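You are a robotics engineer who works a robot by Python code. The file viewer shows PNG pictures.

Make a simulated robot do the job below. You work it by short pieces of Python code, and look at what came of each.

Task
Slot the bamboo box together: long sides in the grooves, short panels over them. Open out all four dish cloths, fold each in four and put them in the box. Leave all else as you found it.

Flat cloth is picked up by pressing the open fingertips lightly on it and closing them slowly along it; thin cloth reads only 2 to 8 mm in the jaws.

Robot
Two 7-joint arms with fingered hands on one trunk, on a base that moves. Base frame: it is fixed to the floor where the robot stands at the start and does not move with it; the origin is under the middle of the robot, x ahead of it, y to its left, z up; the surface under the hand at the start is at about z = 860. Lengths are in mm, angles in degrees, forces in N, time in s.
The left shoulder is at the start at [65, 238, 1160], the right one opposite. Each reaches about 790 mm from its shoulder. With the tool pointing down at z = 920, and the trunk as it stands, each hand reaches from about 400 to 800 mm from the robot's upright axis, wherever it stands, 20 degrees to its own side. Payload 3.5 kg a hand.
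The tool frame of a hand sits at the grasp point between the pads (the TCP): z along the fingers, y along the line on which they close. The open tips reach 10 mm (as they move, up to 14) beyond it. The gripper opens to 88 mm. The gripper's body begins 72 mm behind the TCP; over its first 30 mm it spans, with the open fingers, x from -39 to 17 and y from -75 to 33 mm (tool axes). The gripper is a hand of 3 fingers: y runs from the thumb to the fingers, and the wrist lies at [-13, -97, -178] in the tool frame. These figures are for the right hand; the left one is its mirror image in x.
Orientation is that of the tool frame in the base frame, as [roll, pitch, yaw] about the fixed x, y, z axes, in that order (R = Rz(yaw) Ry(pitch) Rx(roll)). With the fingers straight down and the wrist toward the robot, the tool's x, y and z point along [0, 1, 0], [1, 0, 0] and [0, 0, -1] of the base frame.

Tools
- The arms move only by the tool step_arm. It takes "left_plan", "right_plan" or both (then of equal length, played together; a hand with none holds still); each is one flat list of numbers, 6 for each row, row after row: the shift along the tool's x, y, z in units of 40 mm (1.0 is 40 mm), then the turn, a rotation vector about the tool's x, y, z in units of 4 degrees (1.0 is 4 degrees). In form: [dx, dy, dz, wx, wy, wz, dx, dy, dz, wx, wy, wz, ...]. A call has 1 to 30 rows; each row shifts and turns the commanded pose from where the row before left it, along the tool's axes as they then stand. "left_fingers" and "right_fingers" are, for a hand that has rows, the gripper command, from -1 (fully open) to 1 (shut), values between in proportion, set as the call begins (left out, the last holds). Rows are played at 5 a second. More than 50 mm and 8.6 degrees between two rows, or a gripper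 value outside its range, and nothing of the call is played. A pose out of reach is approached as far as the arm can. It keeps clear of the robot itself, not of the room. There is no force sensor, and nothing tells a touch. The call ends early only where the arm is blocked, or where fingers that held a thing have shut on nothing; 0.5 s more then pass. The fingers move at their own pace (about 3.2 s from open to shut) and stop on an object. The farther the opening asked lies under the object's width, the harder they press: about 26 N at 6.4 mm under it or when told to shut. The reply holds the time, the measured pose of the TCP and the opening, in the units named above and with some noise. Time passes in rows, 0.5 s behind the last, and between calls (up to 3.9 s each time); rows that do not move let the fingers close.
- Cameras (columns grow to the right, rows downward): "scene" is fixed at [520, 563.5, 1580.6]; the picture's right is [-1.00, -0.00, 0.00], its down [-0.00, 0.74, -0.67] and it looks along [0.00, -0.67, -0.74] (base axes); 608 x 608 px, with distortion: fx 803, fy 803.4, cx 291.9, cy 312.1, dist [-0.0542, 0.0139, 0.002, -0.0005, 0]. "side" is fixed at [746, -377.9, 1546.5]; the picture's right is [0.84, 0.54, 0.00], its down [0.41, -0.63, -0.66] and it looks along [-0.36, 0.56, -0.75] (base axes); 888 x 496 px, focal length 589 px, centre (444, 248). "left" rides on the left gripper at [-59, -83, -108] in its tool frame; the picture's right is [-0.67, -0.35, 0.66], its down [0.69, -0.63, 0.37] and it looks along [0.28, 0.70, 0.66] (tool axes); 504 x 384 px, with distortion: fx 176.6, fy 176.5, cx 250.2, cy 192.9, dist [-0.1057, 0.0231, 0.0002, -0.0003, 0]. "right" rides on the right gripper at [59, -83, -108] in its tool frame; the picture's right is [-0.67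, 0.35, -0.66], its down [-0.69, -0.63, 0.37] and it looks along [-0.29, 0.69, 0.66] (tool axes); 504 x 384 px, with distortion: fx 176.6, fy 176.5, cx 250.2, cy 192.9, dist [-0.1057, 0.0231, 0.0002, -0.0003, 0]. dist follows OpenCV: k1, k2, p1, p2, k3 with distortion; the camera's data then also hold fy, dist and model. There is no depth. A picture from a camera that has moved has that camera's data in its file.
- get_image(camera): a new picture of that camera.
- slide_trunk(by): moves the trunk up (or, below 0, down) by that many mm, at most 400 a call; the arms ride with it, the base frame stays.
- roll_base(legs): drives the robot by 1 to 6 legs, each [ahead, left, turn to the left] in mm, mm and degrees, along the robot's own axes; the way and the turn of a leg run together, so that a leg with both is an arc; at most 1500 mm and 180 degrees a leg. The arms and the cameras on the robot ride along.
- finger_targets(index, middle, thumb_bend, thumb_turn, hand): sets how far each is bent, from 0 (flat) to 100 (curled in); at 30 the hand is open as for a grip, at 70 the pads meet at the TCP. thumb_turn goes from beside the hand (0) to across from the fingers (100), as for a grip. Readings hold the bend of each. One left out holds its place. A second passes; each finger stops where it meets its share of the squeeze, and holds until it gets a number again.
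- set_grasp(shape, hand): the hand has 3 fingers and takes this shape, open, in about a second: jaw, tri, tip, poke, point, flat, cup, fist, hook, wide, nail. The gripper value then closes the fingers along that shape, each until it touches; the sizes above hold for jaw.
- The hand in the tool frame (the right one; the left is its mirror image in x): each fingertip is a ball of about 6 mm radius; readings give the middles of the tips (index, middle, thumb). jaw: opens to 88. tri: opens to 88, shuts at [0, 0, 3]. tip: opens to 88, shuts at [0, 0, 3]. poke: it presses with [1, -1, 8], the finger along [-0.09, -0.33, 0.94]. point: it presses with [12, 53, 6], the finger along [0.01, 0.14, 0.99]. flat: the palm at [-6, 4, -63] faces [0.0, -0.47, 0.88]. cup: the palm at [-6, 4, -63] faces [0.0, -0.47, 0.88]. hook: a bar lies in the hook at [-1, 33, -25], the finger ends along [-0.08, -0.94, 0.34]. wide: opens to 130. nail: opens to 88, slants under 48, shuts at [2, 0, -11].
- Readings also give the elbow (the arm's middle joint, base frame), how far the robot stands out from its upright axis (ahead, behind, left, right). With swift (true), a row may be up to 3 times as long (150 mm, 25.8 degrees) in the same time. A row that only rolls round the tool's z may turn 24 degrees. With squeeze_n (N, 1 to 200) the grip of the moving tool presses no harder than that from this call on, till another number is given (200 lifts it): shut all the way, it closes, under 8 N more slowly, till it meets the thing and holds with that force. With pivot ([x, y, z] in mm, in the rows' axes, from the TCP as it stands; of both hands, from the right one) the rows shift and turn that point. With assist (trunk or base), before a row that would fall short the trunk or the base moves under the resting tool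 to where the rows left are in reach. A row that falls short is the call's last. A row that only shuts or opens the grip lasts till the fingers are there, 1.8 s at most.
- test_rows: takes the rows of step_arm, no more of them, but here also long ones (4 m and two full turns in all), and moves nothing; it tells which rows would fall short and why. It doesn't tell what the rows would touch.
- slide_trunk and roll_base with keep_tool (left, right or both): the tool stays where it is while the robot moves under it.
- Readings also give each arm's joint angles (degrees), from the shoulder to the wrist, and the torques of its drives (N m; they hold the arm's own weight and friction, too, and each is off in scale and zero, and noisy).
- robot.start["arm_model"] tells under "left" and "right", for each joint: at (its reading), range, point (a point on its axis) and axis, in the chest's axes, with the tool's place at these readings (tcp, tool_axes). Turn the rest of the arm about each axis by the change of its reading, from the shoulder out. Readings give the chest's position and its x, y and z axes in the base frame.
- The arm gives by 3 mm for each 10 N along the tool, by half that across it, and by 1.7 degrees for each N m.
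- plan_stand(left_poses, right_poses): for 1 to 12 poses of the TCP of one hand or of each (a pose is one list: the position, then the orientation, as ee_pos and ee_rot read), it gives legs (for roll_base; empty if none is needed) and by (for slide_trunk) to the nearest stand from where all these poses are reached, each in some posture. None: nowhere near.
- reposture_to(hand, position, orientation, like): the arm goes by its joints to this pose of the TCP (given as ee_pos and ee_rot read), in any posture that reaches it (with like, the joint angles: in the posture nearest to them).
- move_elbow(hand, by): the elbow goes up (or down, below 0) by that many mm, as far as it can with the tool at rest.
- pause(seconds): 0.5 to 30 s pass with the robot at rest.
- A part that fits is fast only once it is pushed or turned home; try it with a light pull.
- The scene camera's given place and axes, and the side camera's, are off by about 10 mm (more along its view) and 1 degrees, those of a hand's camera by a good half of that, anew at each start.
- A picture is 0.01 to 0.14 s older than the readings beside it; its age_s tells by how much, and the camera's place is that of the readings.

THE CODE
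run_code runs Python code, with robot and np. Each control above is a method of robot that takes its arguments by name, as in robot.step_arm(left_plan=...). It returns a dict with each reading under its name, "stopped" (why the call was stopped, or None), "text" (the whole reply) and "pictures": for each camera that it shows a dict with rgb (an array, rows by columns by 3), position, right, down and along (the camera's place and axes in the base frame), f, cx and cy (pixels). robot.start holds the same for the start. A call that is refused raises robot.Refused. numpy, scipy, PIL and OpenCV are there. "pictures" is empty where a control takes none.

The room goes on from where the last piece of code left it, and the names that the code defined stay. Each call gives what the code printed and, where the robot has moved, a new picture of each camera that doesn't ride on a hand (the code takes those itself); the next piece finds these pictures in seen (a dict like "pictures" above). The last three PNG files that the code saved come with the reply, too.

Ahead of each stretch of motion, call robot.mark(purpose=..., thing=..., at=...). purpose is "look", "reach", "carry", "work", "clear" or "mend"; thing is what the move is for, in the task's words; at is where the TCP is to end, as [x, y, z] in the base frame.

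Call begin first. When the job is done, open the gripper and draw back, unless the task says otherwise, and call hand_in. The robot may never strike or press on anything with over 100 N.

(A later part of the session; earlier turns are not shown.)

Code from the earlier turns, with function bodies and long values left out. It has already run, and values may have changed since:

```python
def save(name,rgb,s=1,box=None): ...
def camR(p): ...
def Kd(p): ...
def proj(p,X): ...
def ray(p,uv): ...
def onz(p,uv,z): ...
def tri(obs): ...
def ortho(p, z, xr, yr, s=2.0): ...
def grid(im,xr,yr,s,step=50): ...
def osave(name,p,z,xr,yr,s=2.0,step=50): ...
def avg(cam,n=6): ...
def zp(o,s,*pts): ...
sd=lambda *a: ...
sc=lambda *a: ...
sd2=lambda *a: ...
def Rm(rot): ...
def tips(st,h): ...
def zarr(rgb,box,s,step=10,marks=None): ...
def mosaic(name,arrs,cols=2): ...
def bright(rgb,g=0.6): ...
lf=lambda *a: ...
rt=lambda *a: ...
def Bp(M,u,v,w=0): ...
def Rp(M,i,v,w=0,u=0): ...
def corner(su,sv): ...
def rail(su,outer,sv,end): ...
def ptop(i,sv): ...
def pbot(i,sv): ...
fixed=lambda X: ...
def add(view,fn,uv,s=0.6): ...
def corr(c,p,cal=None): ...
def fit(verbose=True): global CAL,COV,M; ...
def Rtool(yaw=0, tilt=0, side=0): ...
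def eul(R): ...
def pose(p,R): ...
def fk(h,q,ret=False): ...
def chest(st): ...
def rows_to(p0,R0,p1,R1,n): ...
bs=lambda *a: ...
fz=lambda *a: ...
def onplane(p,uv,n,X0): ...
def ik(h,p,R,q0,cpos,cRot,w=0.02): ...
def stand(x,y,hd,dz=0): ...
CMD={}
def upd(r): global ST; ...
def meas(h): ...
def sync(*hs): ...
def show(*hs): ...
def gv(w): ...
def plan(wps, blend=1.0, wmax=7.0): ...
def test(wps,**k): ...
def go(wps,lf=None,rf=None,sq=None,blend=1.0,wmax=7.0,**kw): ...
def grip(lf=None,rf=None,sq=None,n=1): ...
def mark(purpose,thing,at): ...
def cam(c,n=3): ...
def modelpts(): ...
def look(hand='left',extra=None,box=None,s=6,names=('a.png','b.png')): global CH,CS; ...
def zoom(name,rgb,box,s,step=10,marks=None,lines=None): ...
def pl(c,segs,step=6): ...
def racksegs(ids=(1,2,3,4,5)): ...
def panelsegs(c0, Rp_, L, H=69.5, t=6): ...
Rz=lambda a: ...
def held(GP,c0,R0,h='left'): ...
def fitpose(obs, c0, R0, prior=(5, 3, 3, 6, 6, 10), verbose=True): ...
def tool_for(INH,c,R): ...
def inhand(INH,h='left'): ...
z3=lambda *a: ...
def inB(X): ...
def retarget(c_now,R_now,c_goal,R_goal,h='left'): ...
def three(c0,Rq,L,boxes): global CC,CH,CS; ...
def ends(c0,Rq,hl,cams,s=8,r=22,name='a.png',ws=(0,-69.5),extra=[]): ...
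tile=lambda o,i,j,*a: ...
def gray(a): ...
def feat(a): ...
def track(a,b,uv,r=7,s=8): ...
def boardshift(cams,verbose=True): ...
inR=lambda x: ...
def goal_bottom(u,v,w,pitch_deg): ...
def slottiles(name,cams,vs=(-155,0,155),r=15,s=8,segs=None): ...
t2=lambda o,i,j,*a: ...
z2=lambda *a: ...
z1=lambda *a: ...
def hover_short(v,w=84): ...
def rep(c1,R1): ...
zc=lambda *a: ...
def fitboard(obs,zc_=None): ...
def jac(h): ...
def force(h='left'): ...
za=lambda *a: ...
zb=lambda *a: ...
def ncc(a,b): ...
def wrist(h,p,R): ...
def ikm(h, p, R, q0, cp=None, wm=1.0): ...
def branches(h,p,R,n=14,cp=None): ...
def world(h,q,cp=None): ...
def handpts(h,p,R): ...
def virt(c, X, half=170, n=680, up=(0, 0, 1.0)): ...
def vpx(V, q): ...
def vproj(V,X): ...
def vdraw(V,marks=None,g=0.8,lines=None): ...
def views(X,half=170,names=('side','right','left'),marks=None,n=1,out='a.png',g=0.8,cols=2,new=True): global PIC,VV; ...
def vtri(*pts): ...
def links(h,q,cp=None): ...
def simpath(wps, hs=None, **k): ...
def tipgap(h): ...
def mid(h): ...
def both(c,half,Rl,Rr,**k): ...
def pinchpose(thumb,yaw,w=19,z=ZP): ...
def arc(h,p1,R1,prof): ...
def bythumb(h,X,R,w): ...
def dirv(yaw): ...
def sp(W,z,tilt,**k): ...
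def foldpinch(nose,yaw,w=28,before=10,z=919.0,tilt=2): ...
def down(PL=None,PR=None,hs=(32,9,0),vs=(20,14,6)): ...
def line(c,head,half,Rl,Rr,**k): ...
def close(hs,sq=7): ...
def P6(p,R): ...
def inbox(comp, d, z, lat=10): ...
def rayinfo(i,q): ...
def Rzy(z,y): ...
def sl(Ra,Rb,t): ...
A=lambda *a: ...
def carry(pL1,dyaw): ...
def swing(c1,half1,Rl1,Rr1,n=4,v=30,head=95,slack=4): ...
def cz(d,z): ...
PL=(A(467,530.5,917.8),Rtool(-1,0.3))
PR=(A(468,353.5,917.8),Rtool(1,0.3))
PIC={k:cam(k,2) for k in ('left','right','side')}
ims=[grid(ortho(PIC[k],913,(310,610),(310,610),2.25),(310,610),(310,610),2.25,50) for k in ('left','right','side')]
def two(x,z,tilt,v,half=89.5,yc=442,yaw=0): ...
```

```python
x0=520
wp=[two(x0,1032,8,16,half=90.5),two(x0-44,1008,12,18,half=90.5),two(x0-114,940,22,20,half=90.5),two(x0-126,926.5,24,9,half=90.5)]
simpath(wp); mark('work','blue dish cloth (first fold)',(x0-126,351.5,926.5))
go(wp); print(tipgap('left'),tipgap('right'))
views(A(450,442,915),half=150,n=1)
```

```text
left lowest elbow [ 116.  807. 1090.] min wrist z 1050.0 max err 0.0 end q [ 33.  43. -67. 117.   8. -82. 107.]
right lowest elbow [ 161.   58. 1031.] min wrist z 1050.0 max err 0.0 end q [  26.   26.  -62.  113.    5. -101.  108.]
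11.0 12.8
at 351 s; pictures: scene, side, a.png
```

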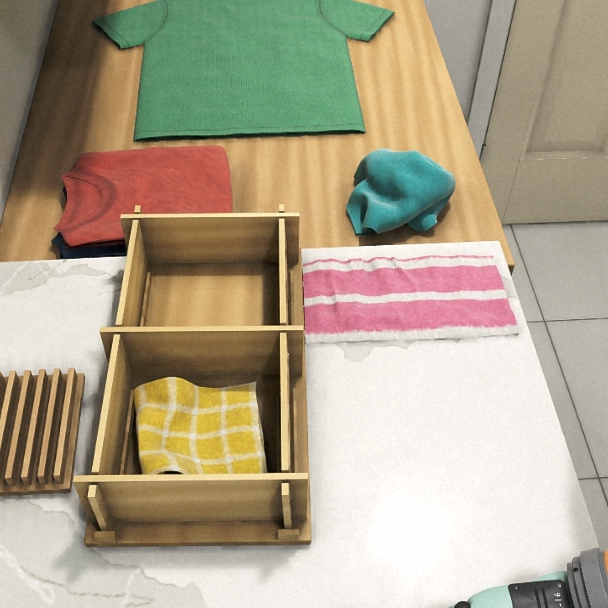

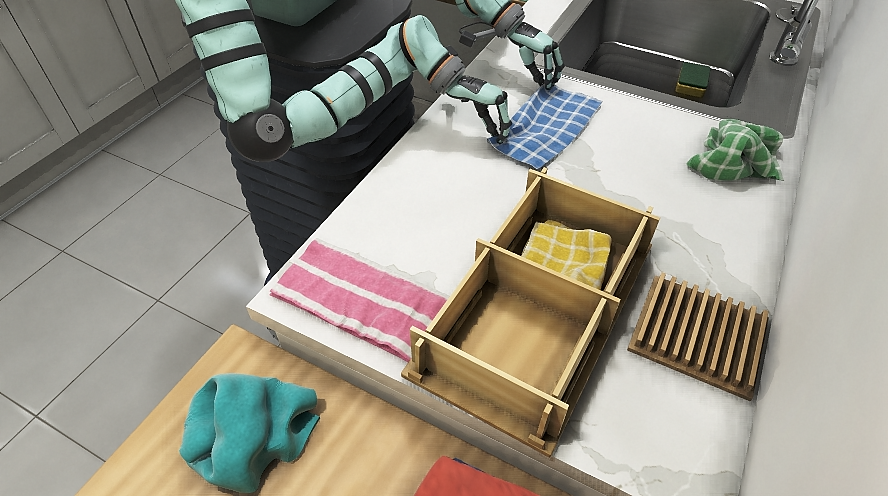

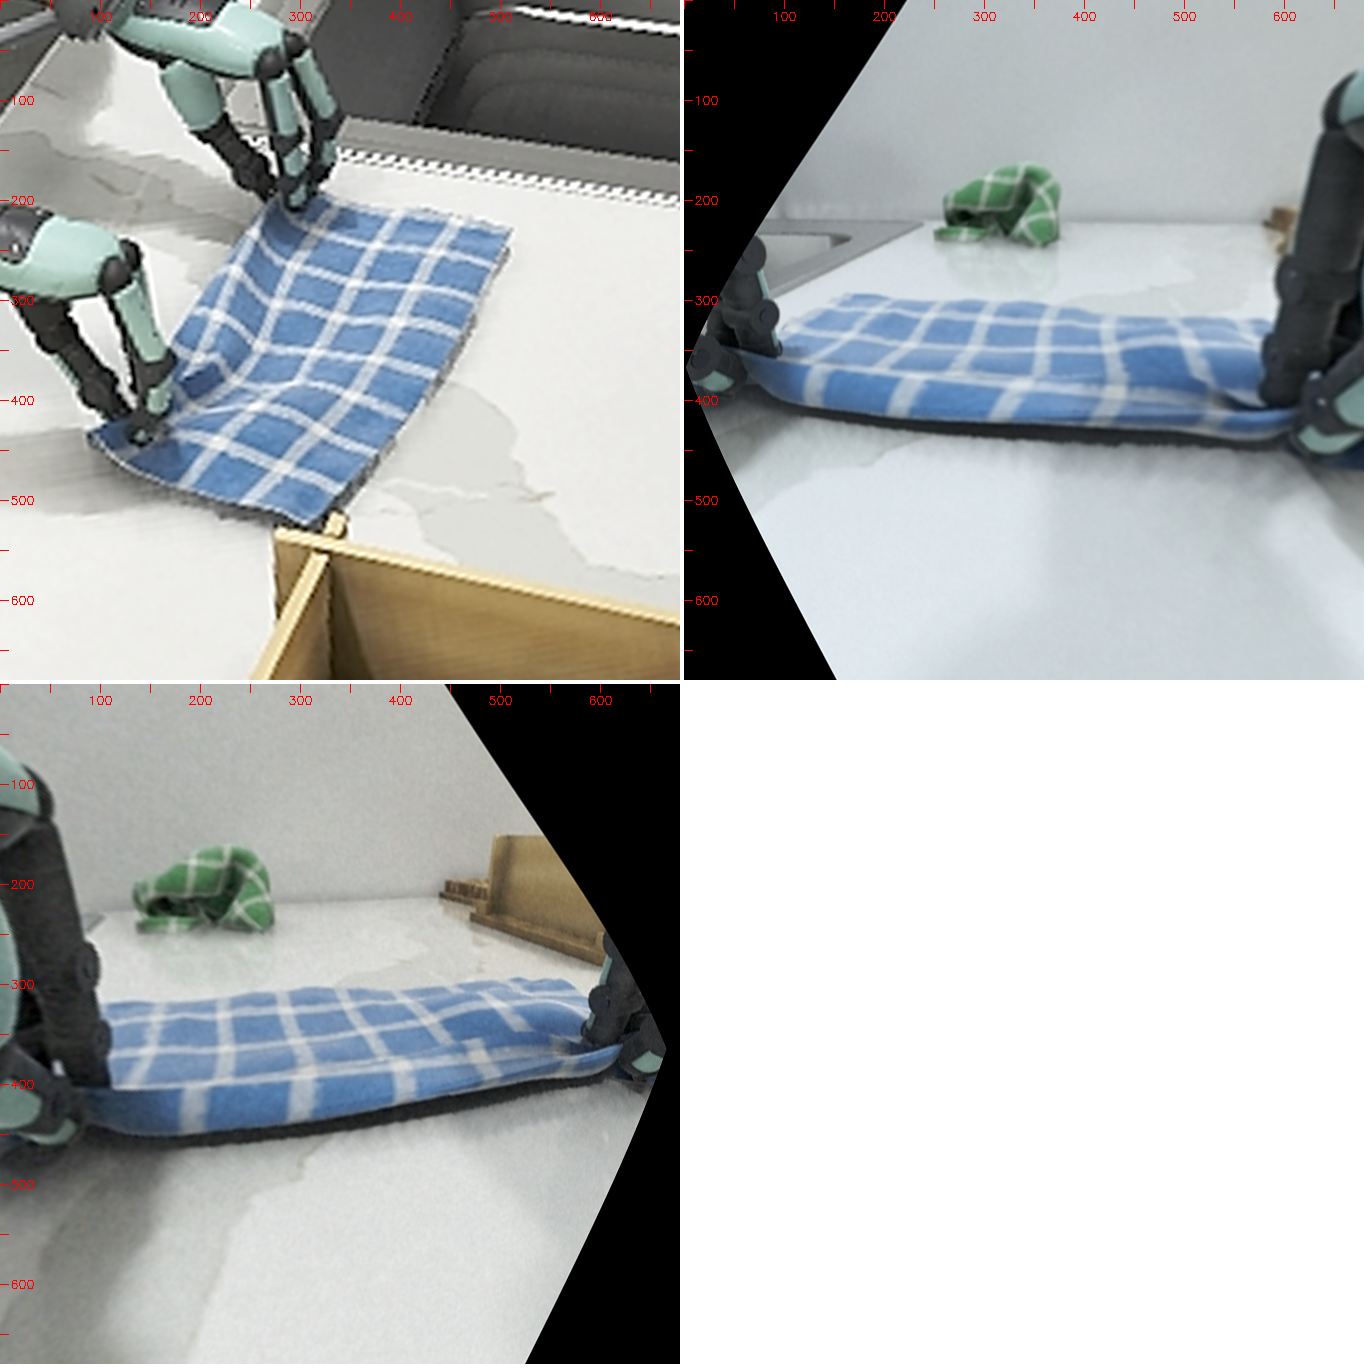

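```python
mark('clear','blue dish cloth',(400,370,990))
go([two(x0-127,926.5,24,0.25,half=90.5)],lf=gv(26),rf=gv(26))
w_=[two(x0-135,936,24,7,half=92),two(x0-140,965,18,14,half=96),dict(left=(A(400,600,1030),Rtool(-15,12)),right=(A(415,390,1000),Rtool(45,5)),v=26)]
simpath(w_); go(w_); show()
PIC={k:cam(k,2) for k in ('left','right','side')}
ims=[grid(ortho(PIC[k],917,(310,610),(300,600),2.25),(310,610),(300,600),2.25,50) for k in ('left','right','side')]
mosaic('a.png',ims)
```

```text
left lowest elbow [ 113.  808. 1091.] min wrist z 1052.0 max err 0.0 end q [ 47.  68. -59. 126.  47. -64.  79.]
right lowest elbow [ 153.   59. 1028.] min wrist z 1052.0 max err 0.0 end q [ 46.  36. -52. 111.  59. -78.  54.]
left pos [398.7, 600.0, 1032.2] rot [167.9, -0.4, 75.0] w 25.9 err [-1.3  0.   2.2] q [47.0, 69.0, -59.0, 128.0, 47.0, -65.0, 80.0] tips [[-5.2, 19.2, 2.4], [9.1, 18.6, 3.5], [0.7, -19.9, 2.7]]
right pos [415.8, 389.6, 1001.3] rot [175.1, 0.3, 134.9] w 25.3 err [ 0.8 -0.4  1.3] q [47.0, 38.0, -53.0, 112.0, 60.0, -78.0, 56.0] tips [[5.1, 18.3, 3.0], [-8.9, 19.2, 3.0], [-0.2, -19.9, 2.9]]
t 356.1 base [-34.1, 381.1, 5.0] chest [-51.8, 380.2, 1280.9]
at 356 s; pictures: scene, side, a.png
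```

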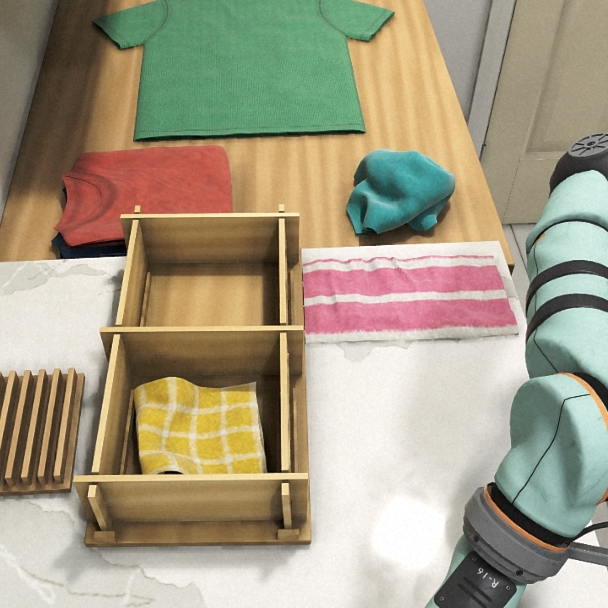

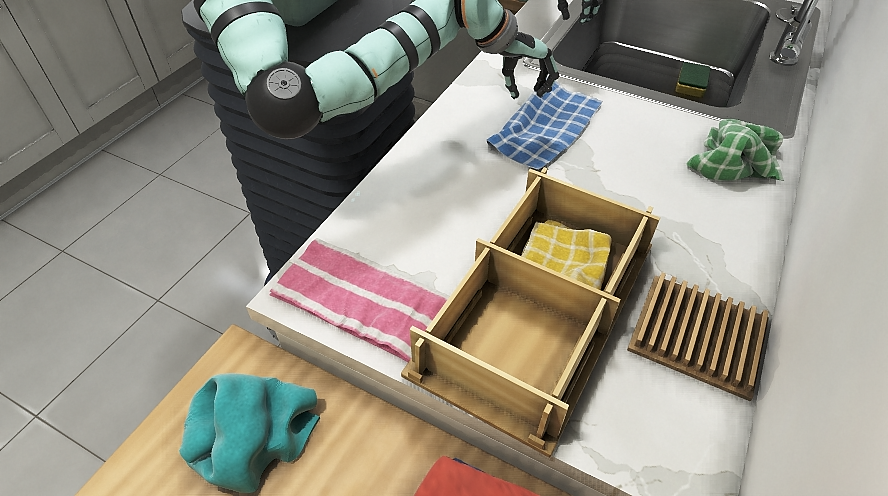

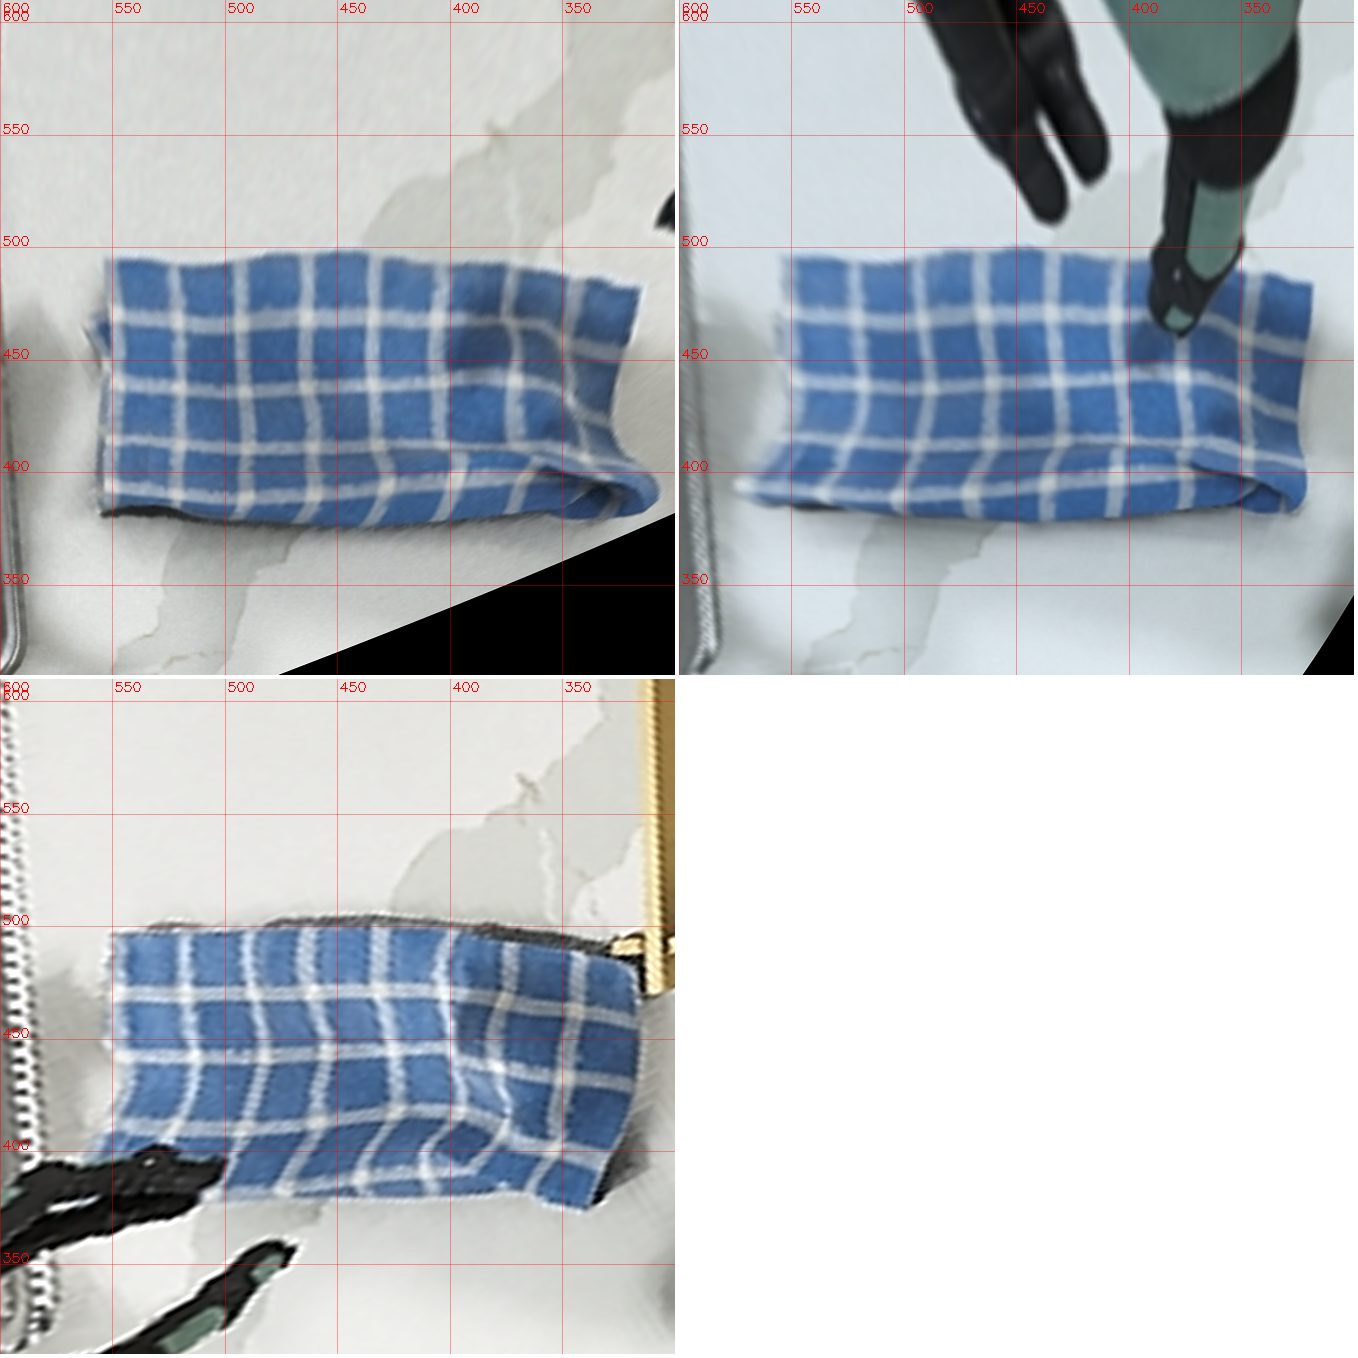

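```python
PR=(A(433,436.5,919.5),Rtool(90,0.3))
wp=down(None,PR,hs=(35,12,0),vs=(22,14,6))
if test(wp):
    simpath(wp); mark('reach','blue dish cloth strip centre',PR[0])
    go(wp,rf=gv(48)); show('right')
    close(['right'],sq=7); show('right')
    views(A(436,436,925),half=130,n=1)
```

```text
12 rows: every row is in reach
right lowest elbow [ 270.  112. 1119.] min wrist z 1097.0 max err 0.0 end q [ 52.  23. -54.  75.  95. -69. -21.]
right pos [433.2, 436.2, 921.1] rot [179.8, -0.1, 179.7] w 46.2 err [ 0.7 -0.3  1.6] q [55.0, 26.0, -59.0, 76.0, 97.0, -65.0, -20.0] tips [[5.0, 29.2, 3.3], [-9.2, 30.5, 2.9], [-0.2, -31.5, 3.5]]
t 358.8 base [-34.1, 381.1, 5.0] chest [-51.6, 380.5, 1280.8]
gap [11.6] 361.4
right pos [432.9, 436.1, 922.2] rot [179.8, 0.0, 179.7] w 0.0 err [ 0.4 -0.4  2.7] q [55.0, 26.0, -59.0, 76.0, 97.0, -65.0, -20.0] tips [[5.2, 2.9, 4.0], [-9.1, 3.0, 4.9], [0.1, -8.7, 2.9]]
t 361.4 base [-34.1, 381.1, 5.0] chest [-52.0, 380.2, 1280.8]
at 362 s; pictures: scene, side, a.png
```

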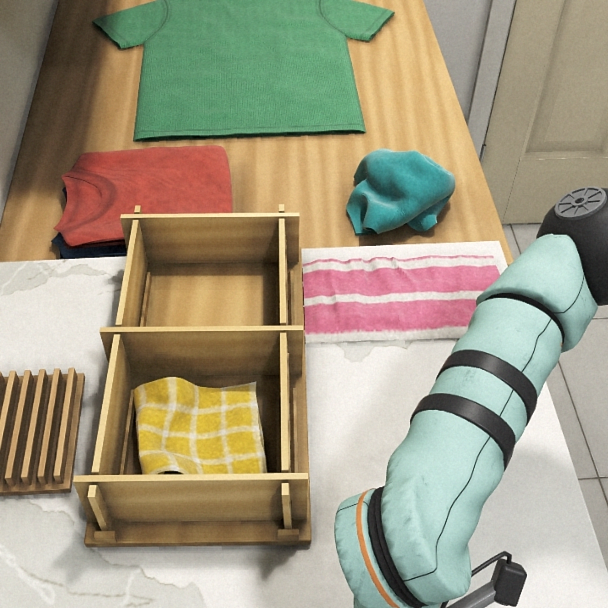

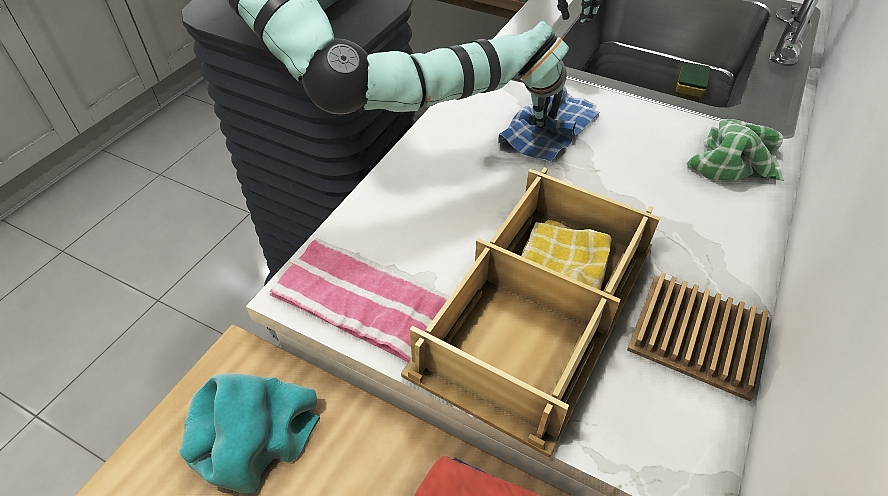

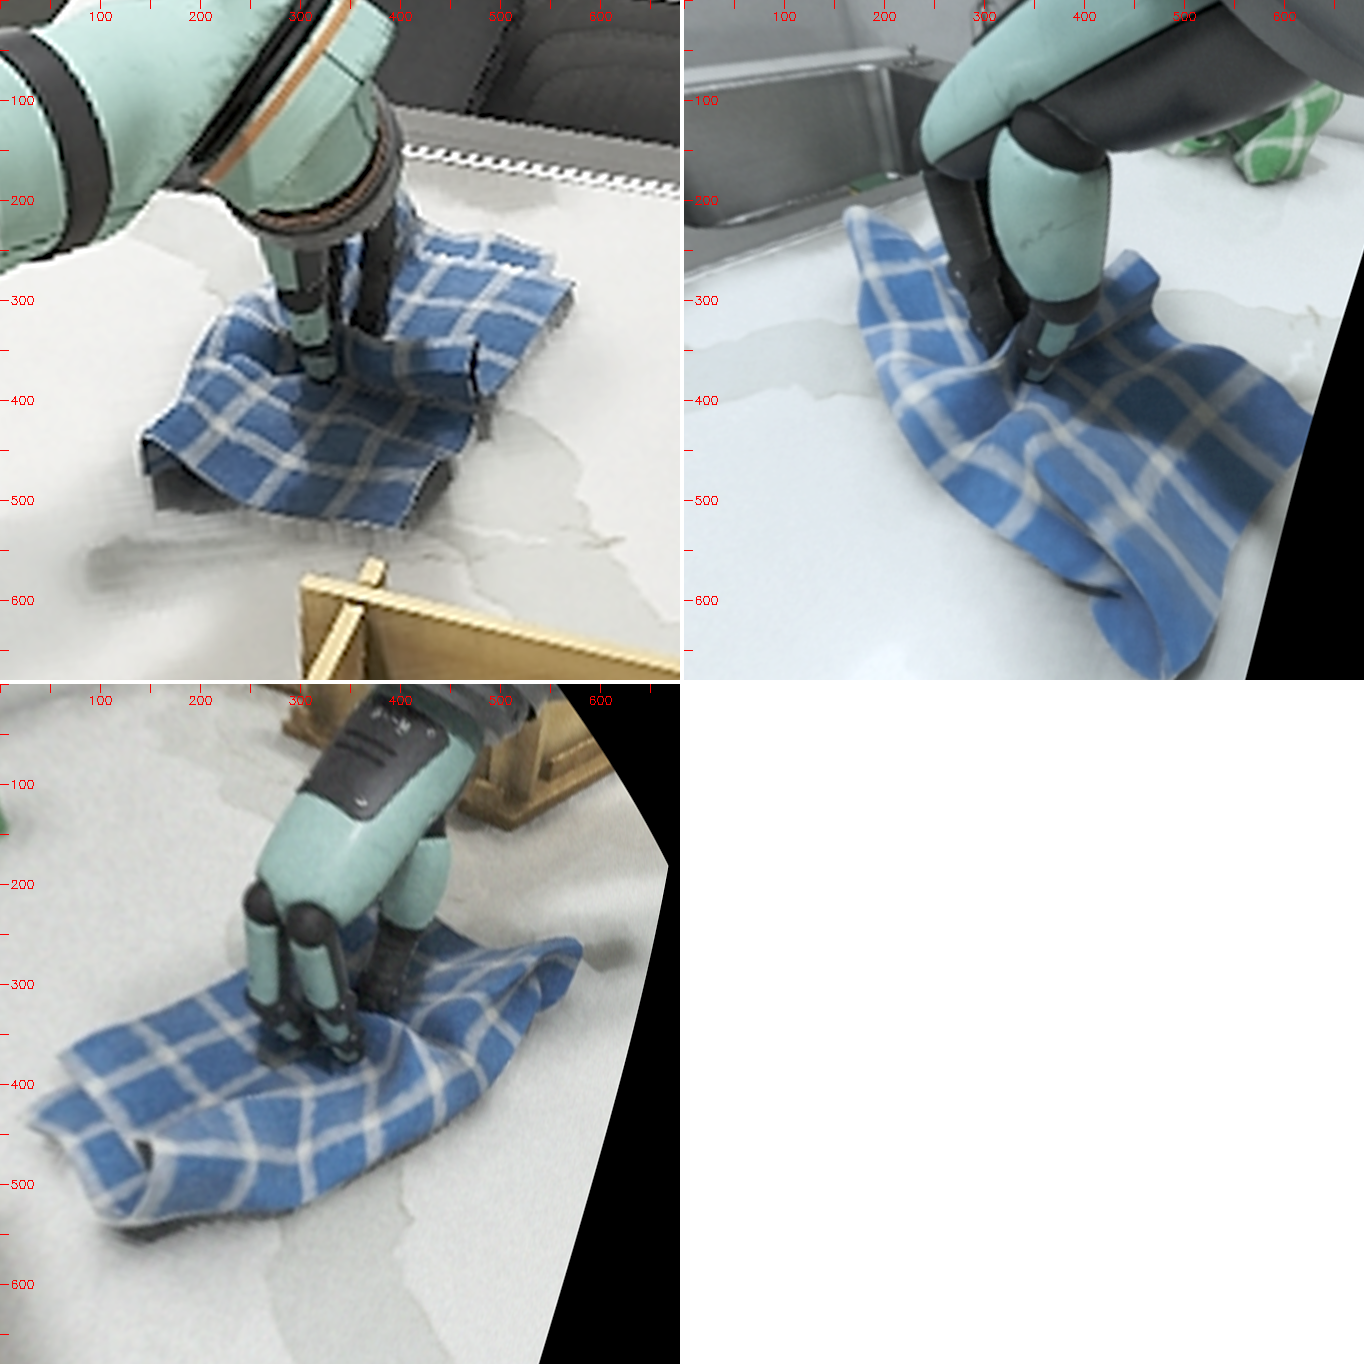

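```python
PIC={k:cam(k,3) for k in ('left','right','side')}
ims=[grid(ortho(PIC[k],915,(340,540),(300,600),2.25),(340,540),(300,600),2.25,50) for k in ('left','right','side')]
mosaic('b.png',ims)
views(A(470,436,922),half=60,new=False)
```

```text
at 362 s; pictures: b.png, a.png
```

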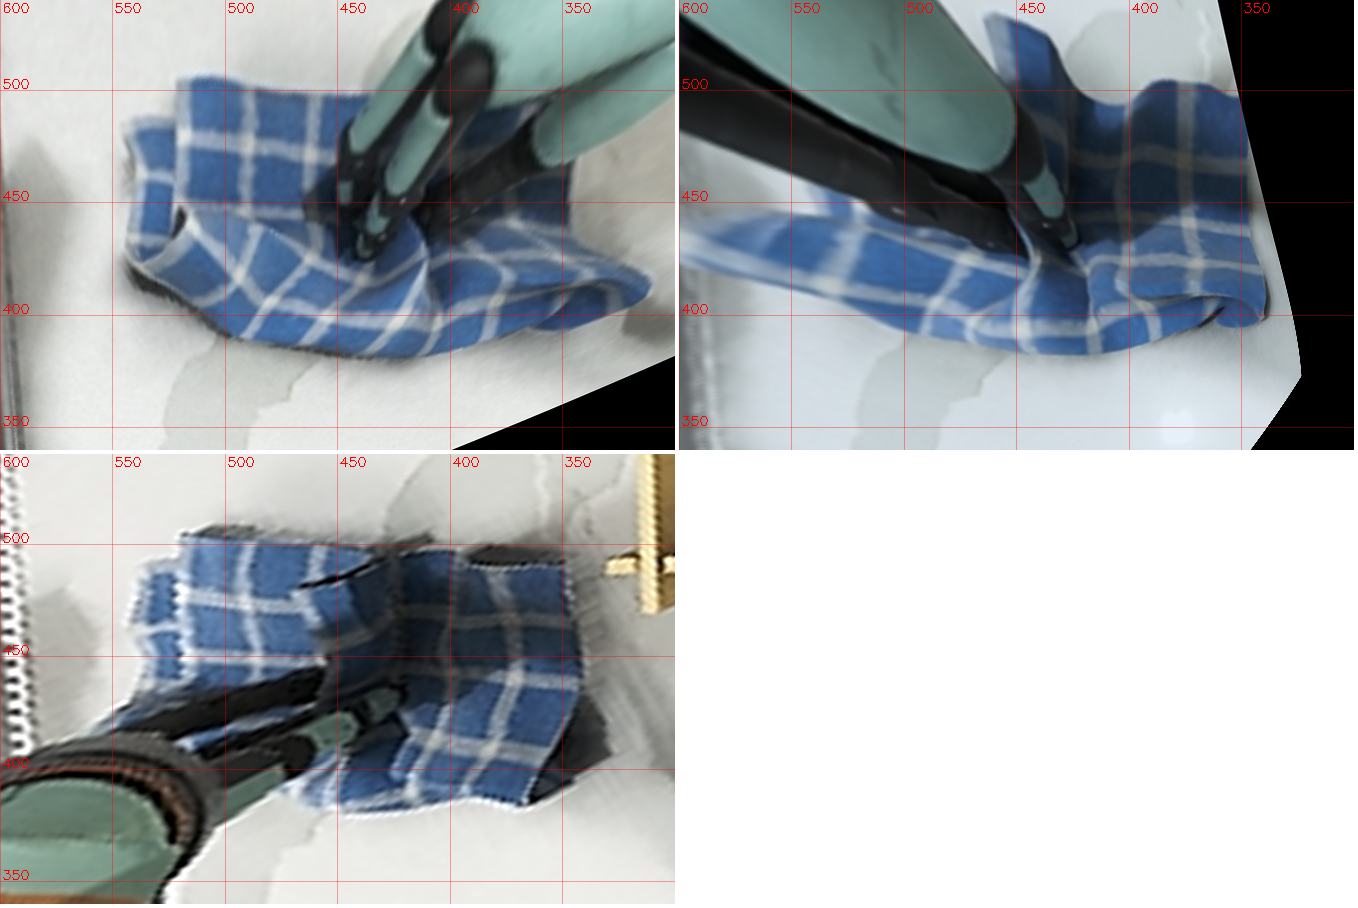

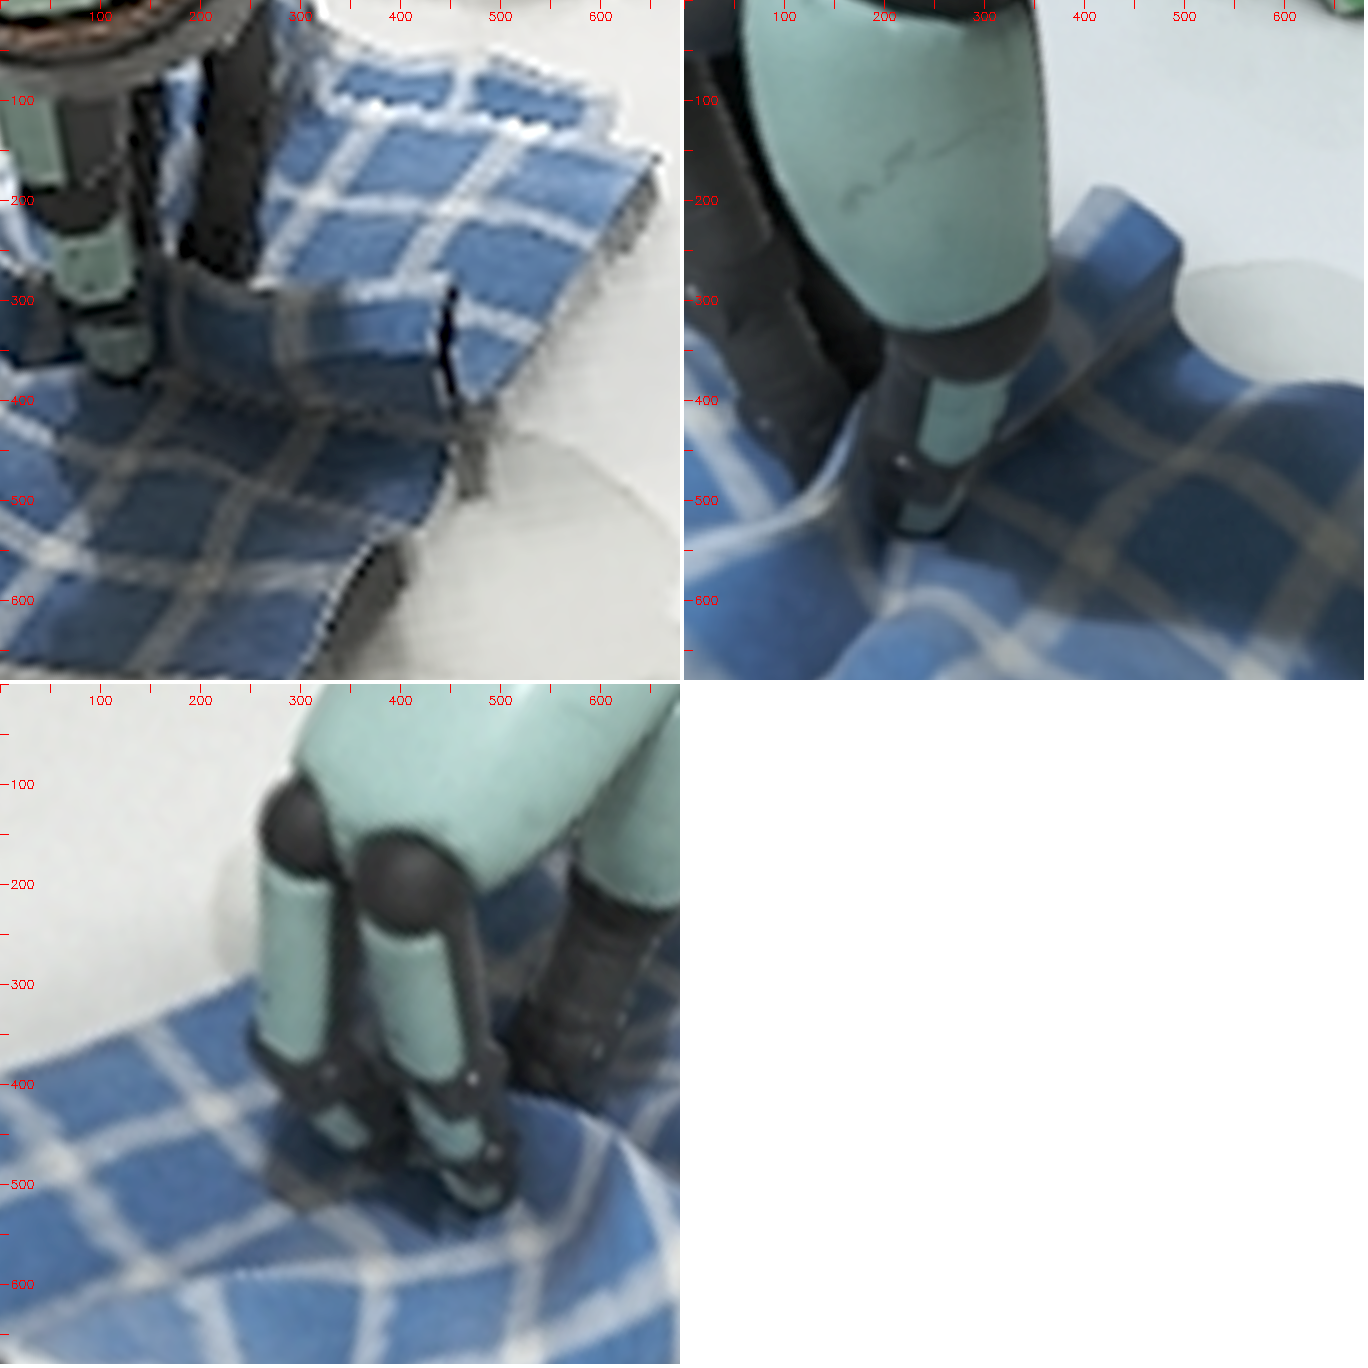

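```python
mark('mend','blue dish cloth strip centre',PR[0])
grip(rf=gv(50),n=6); show('right')
PIC={k:cam(k,2) for k in ('left','right','side')}
ims=[grid(ortho(PIC[k],915,(340,540),(300,600),2.25),(340,540),(300,600),2.25,50) for k in ('left','right','side')]
mosaic('b.png',ims)
views(A(436,436,925),half=130,new=False)
```

```text
right pos [433.0, 436.1, 921.3] rot [179.8, 0.0, 179.7] w 40.2 err [ 0.5 -0.4  1.8] q [55.0, 26.0, -59.0, 76.0, 97.0, -65.0, -20.0] tips [[5.2, 26.2, 2.6], [-8.3, 29.7, 3.1], [-0.2, -22.5, 2.3]]
t 363.8 base [-34.1, 381.1, 5.0] chest [-51.7, 380.4, 1280.8]
at 364 s; pictures: scene, side, b.png, a.png
```

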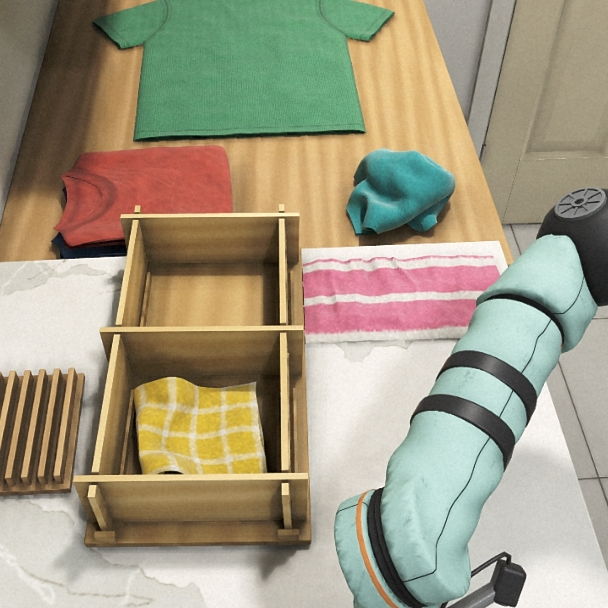

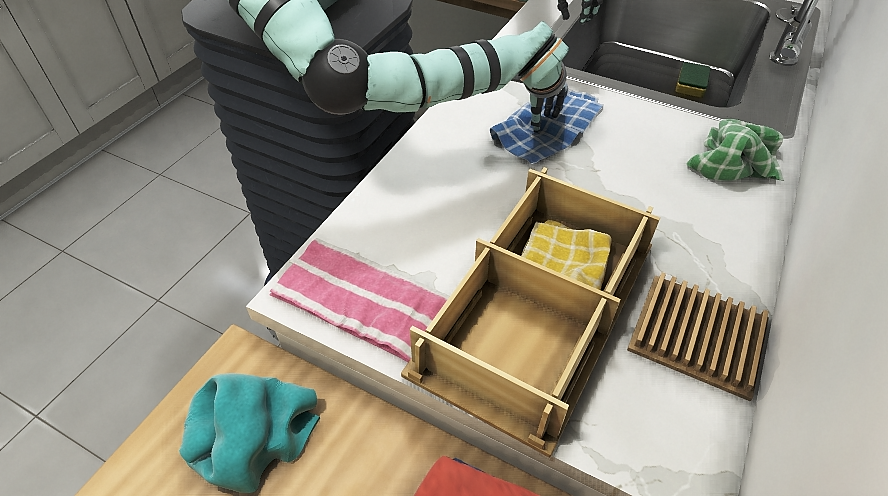

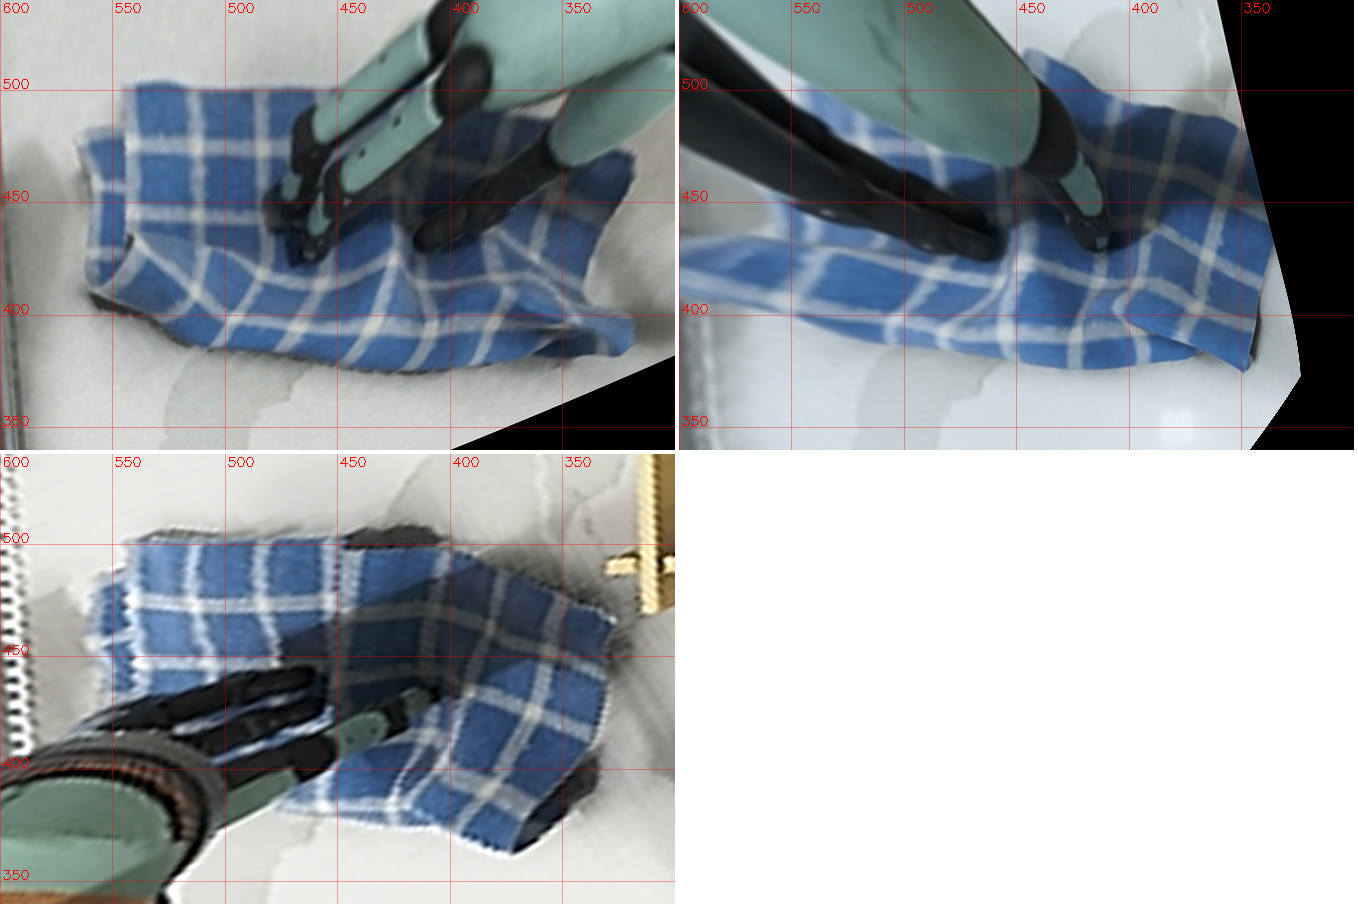

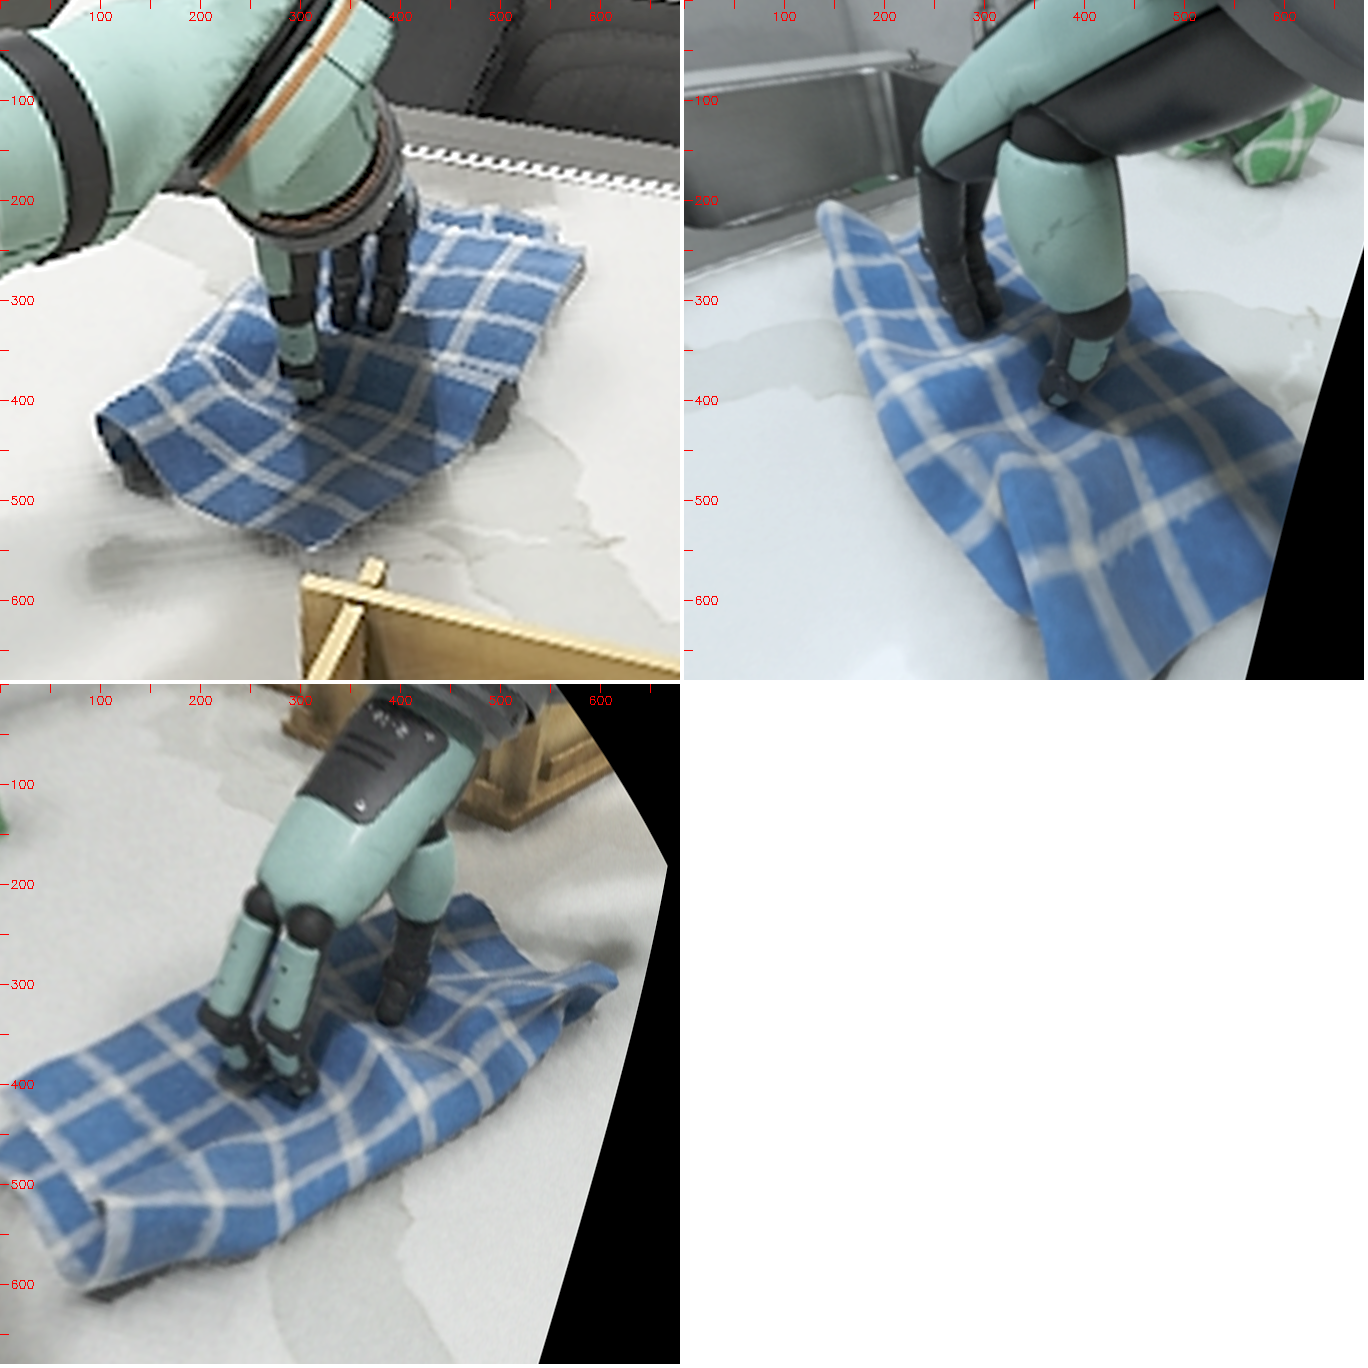

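```python
mark('reach','blue dish cloth strip centre',(433,436.5,917.3))
go([dict(right=(CMD['right'][0]+A(0,0,-2.2),CMD['right'][1]),v=2.2)]); show('right')
close(['right'],sq=7); show('right')
PIC={k:cam(k,2) for k in ('left','right','side')}
ims=[grid(ortho(PIC[k],915,(340,540),(300,600),2.25),(340,540),(300,600),2.25,50) for k in ('left','right','side')]
mosaic('b.png',ims)
views(A(445,436,925),half=100,new=False)
```

```text
right pos [433.0, 436.6, 920.8] rot [179.7, 0.0, 179.7] w 40.3 err [0.5 0.1 3.5] q [55.0, 25.0, -59.0, 76.0, 97.0, -64.0, -20.0] tips [[5.2, 26.2, 2.6], [-8.3, 29.7, 3.1], [-0.2, -22.5, 2.3]]
t 364.4 base [-34.1, 381.1, 5.0] chest [-52.2, 380.4, 1280.8]
gap [37.7] 365.1
gap [23.0] 366.3
gap [21.7] 367.1
right pos [433.1, 436.5, 919.8] rot [179.7, 0.0, 179.7] w 20.6 err [0.6 0.  2.5] q [55.0, 25.0, -59.0, 76.0, 97.0, -64.0, -20.0] tips [[4.9, 11.8, 2.4], [-9.2, 18.4, 2.2], [-0.4, -6.6, -0.4]]
t 367.6 base [-34.1, 381.1, 5.0] chest [-52.0, 380.5, 1280.8]
at 368 s; pictures: scene, side, b.png, a.png
```

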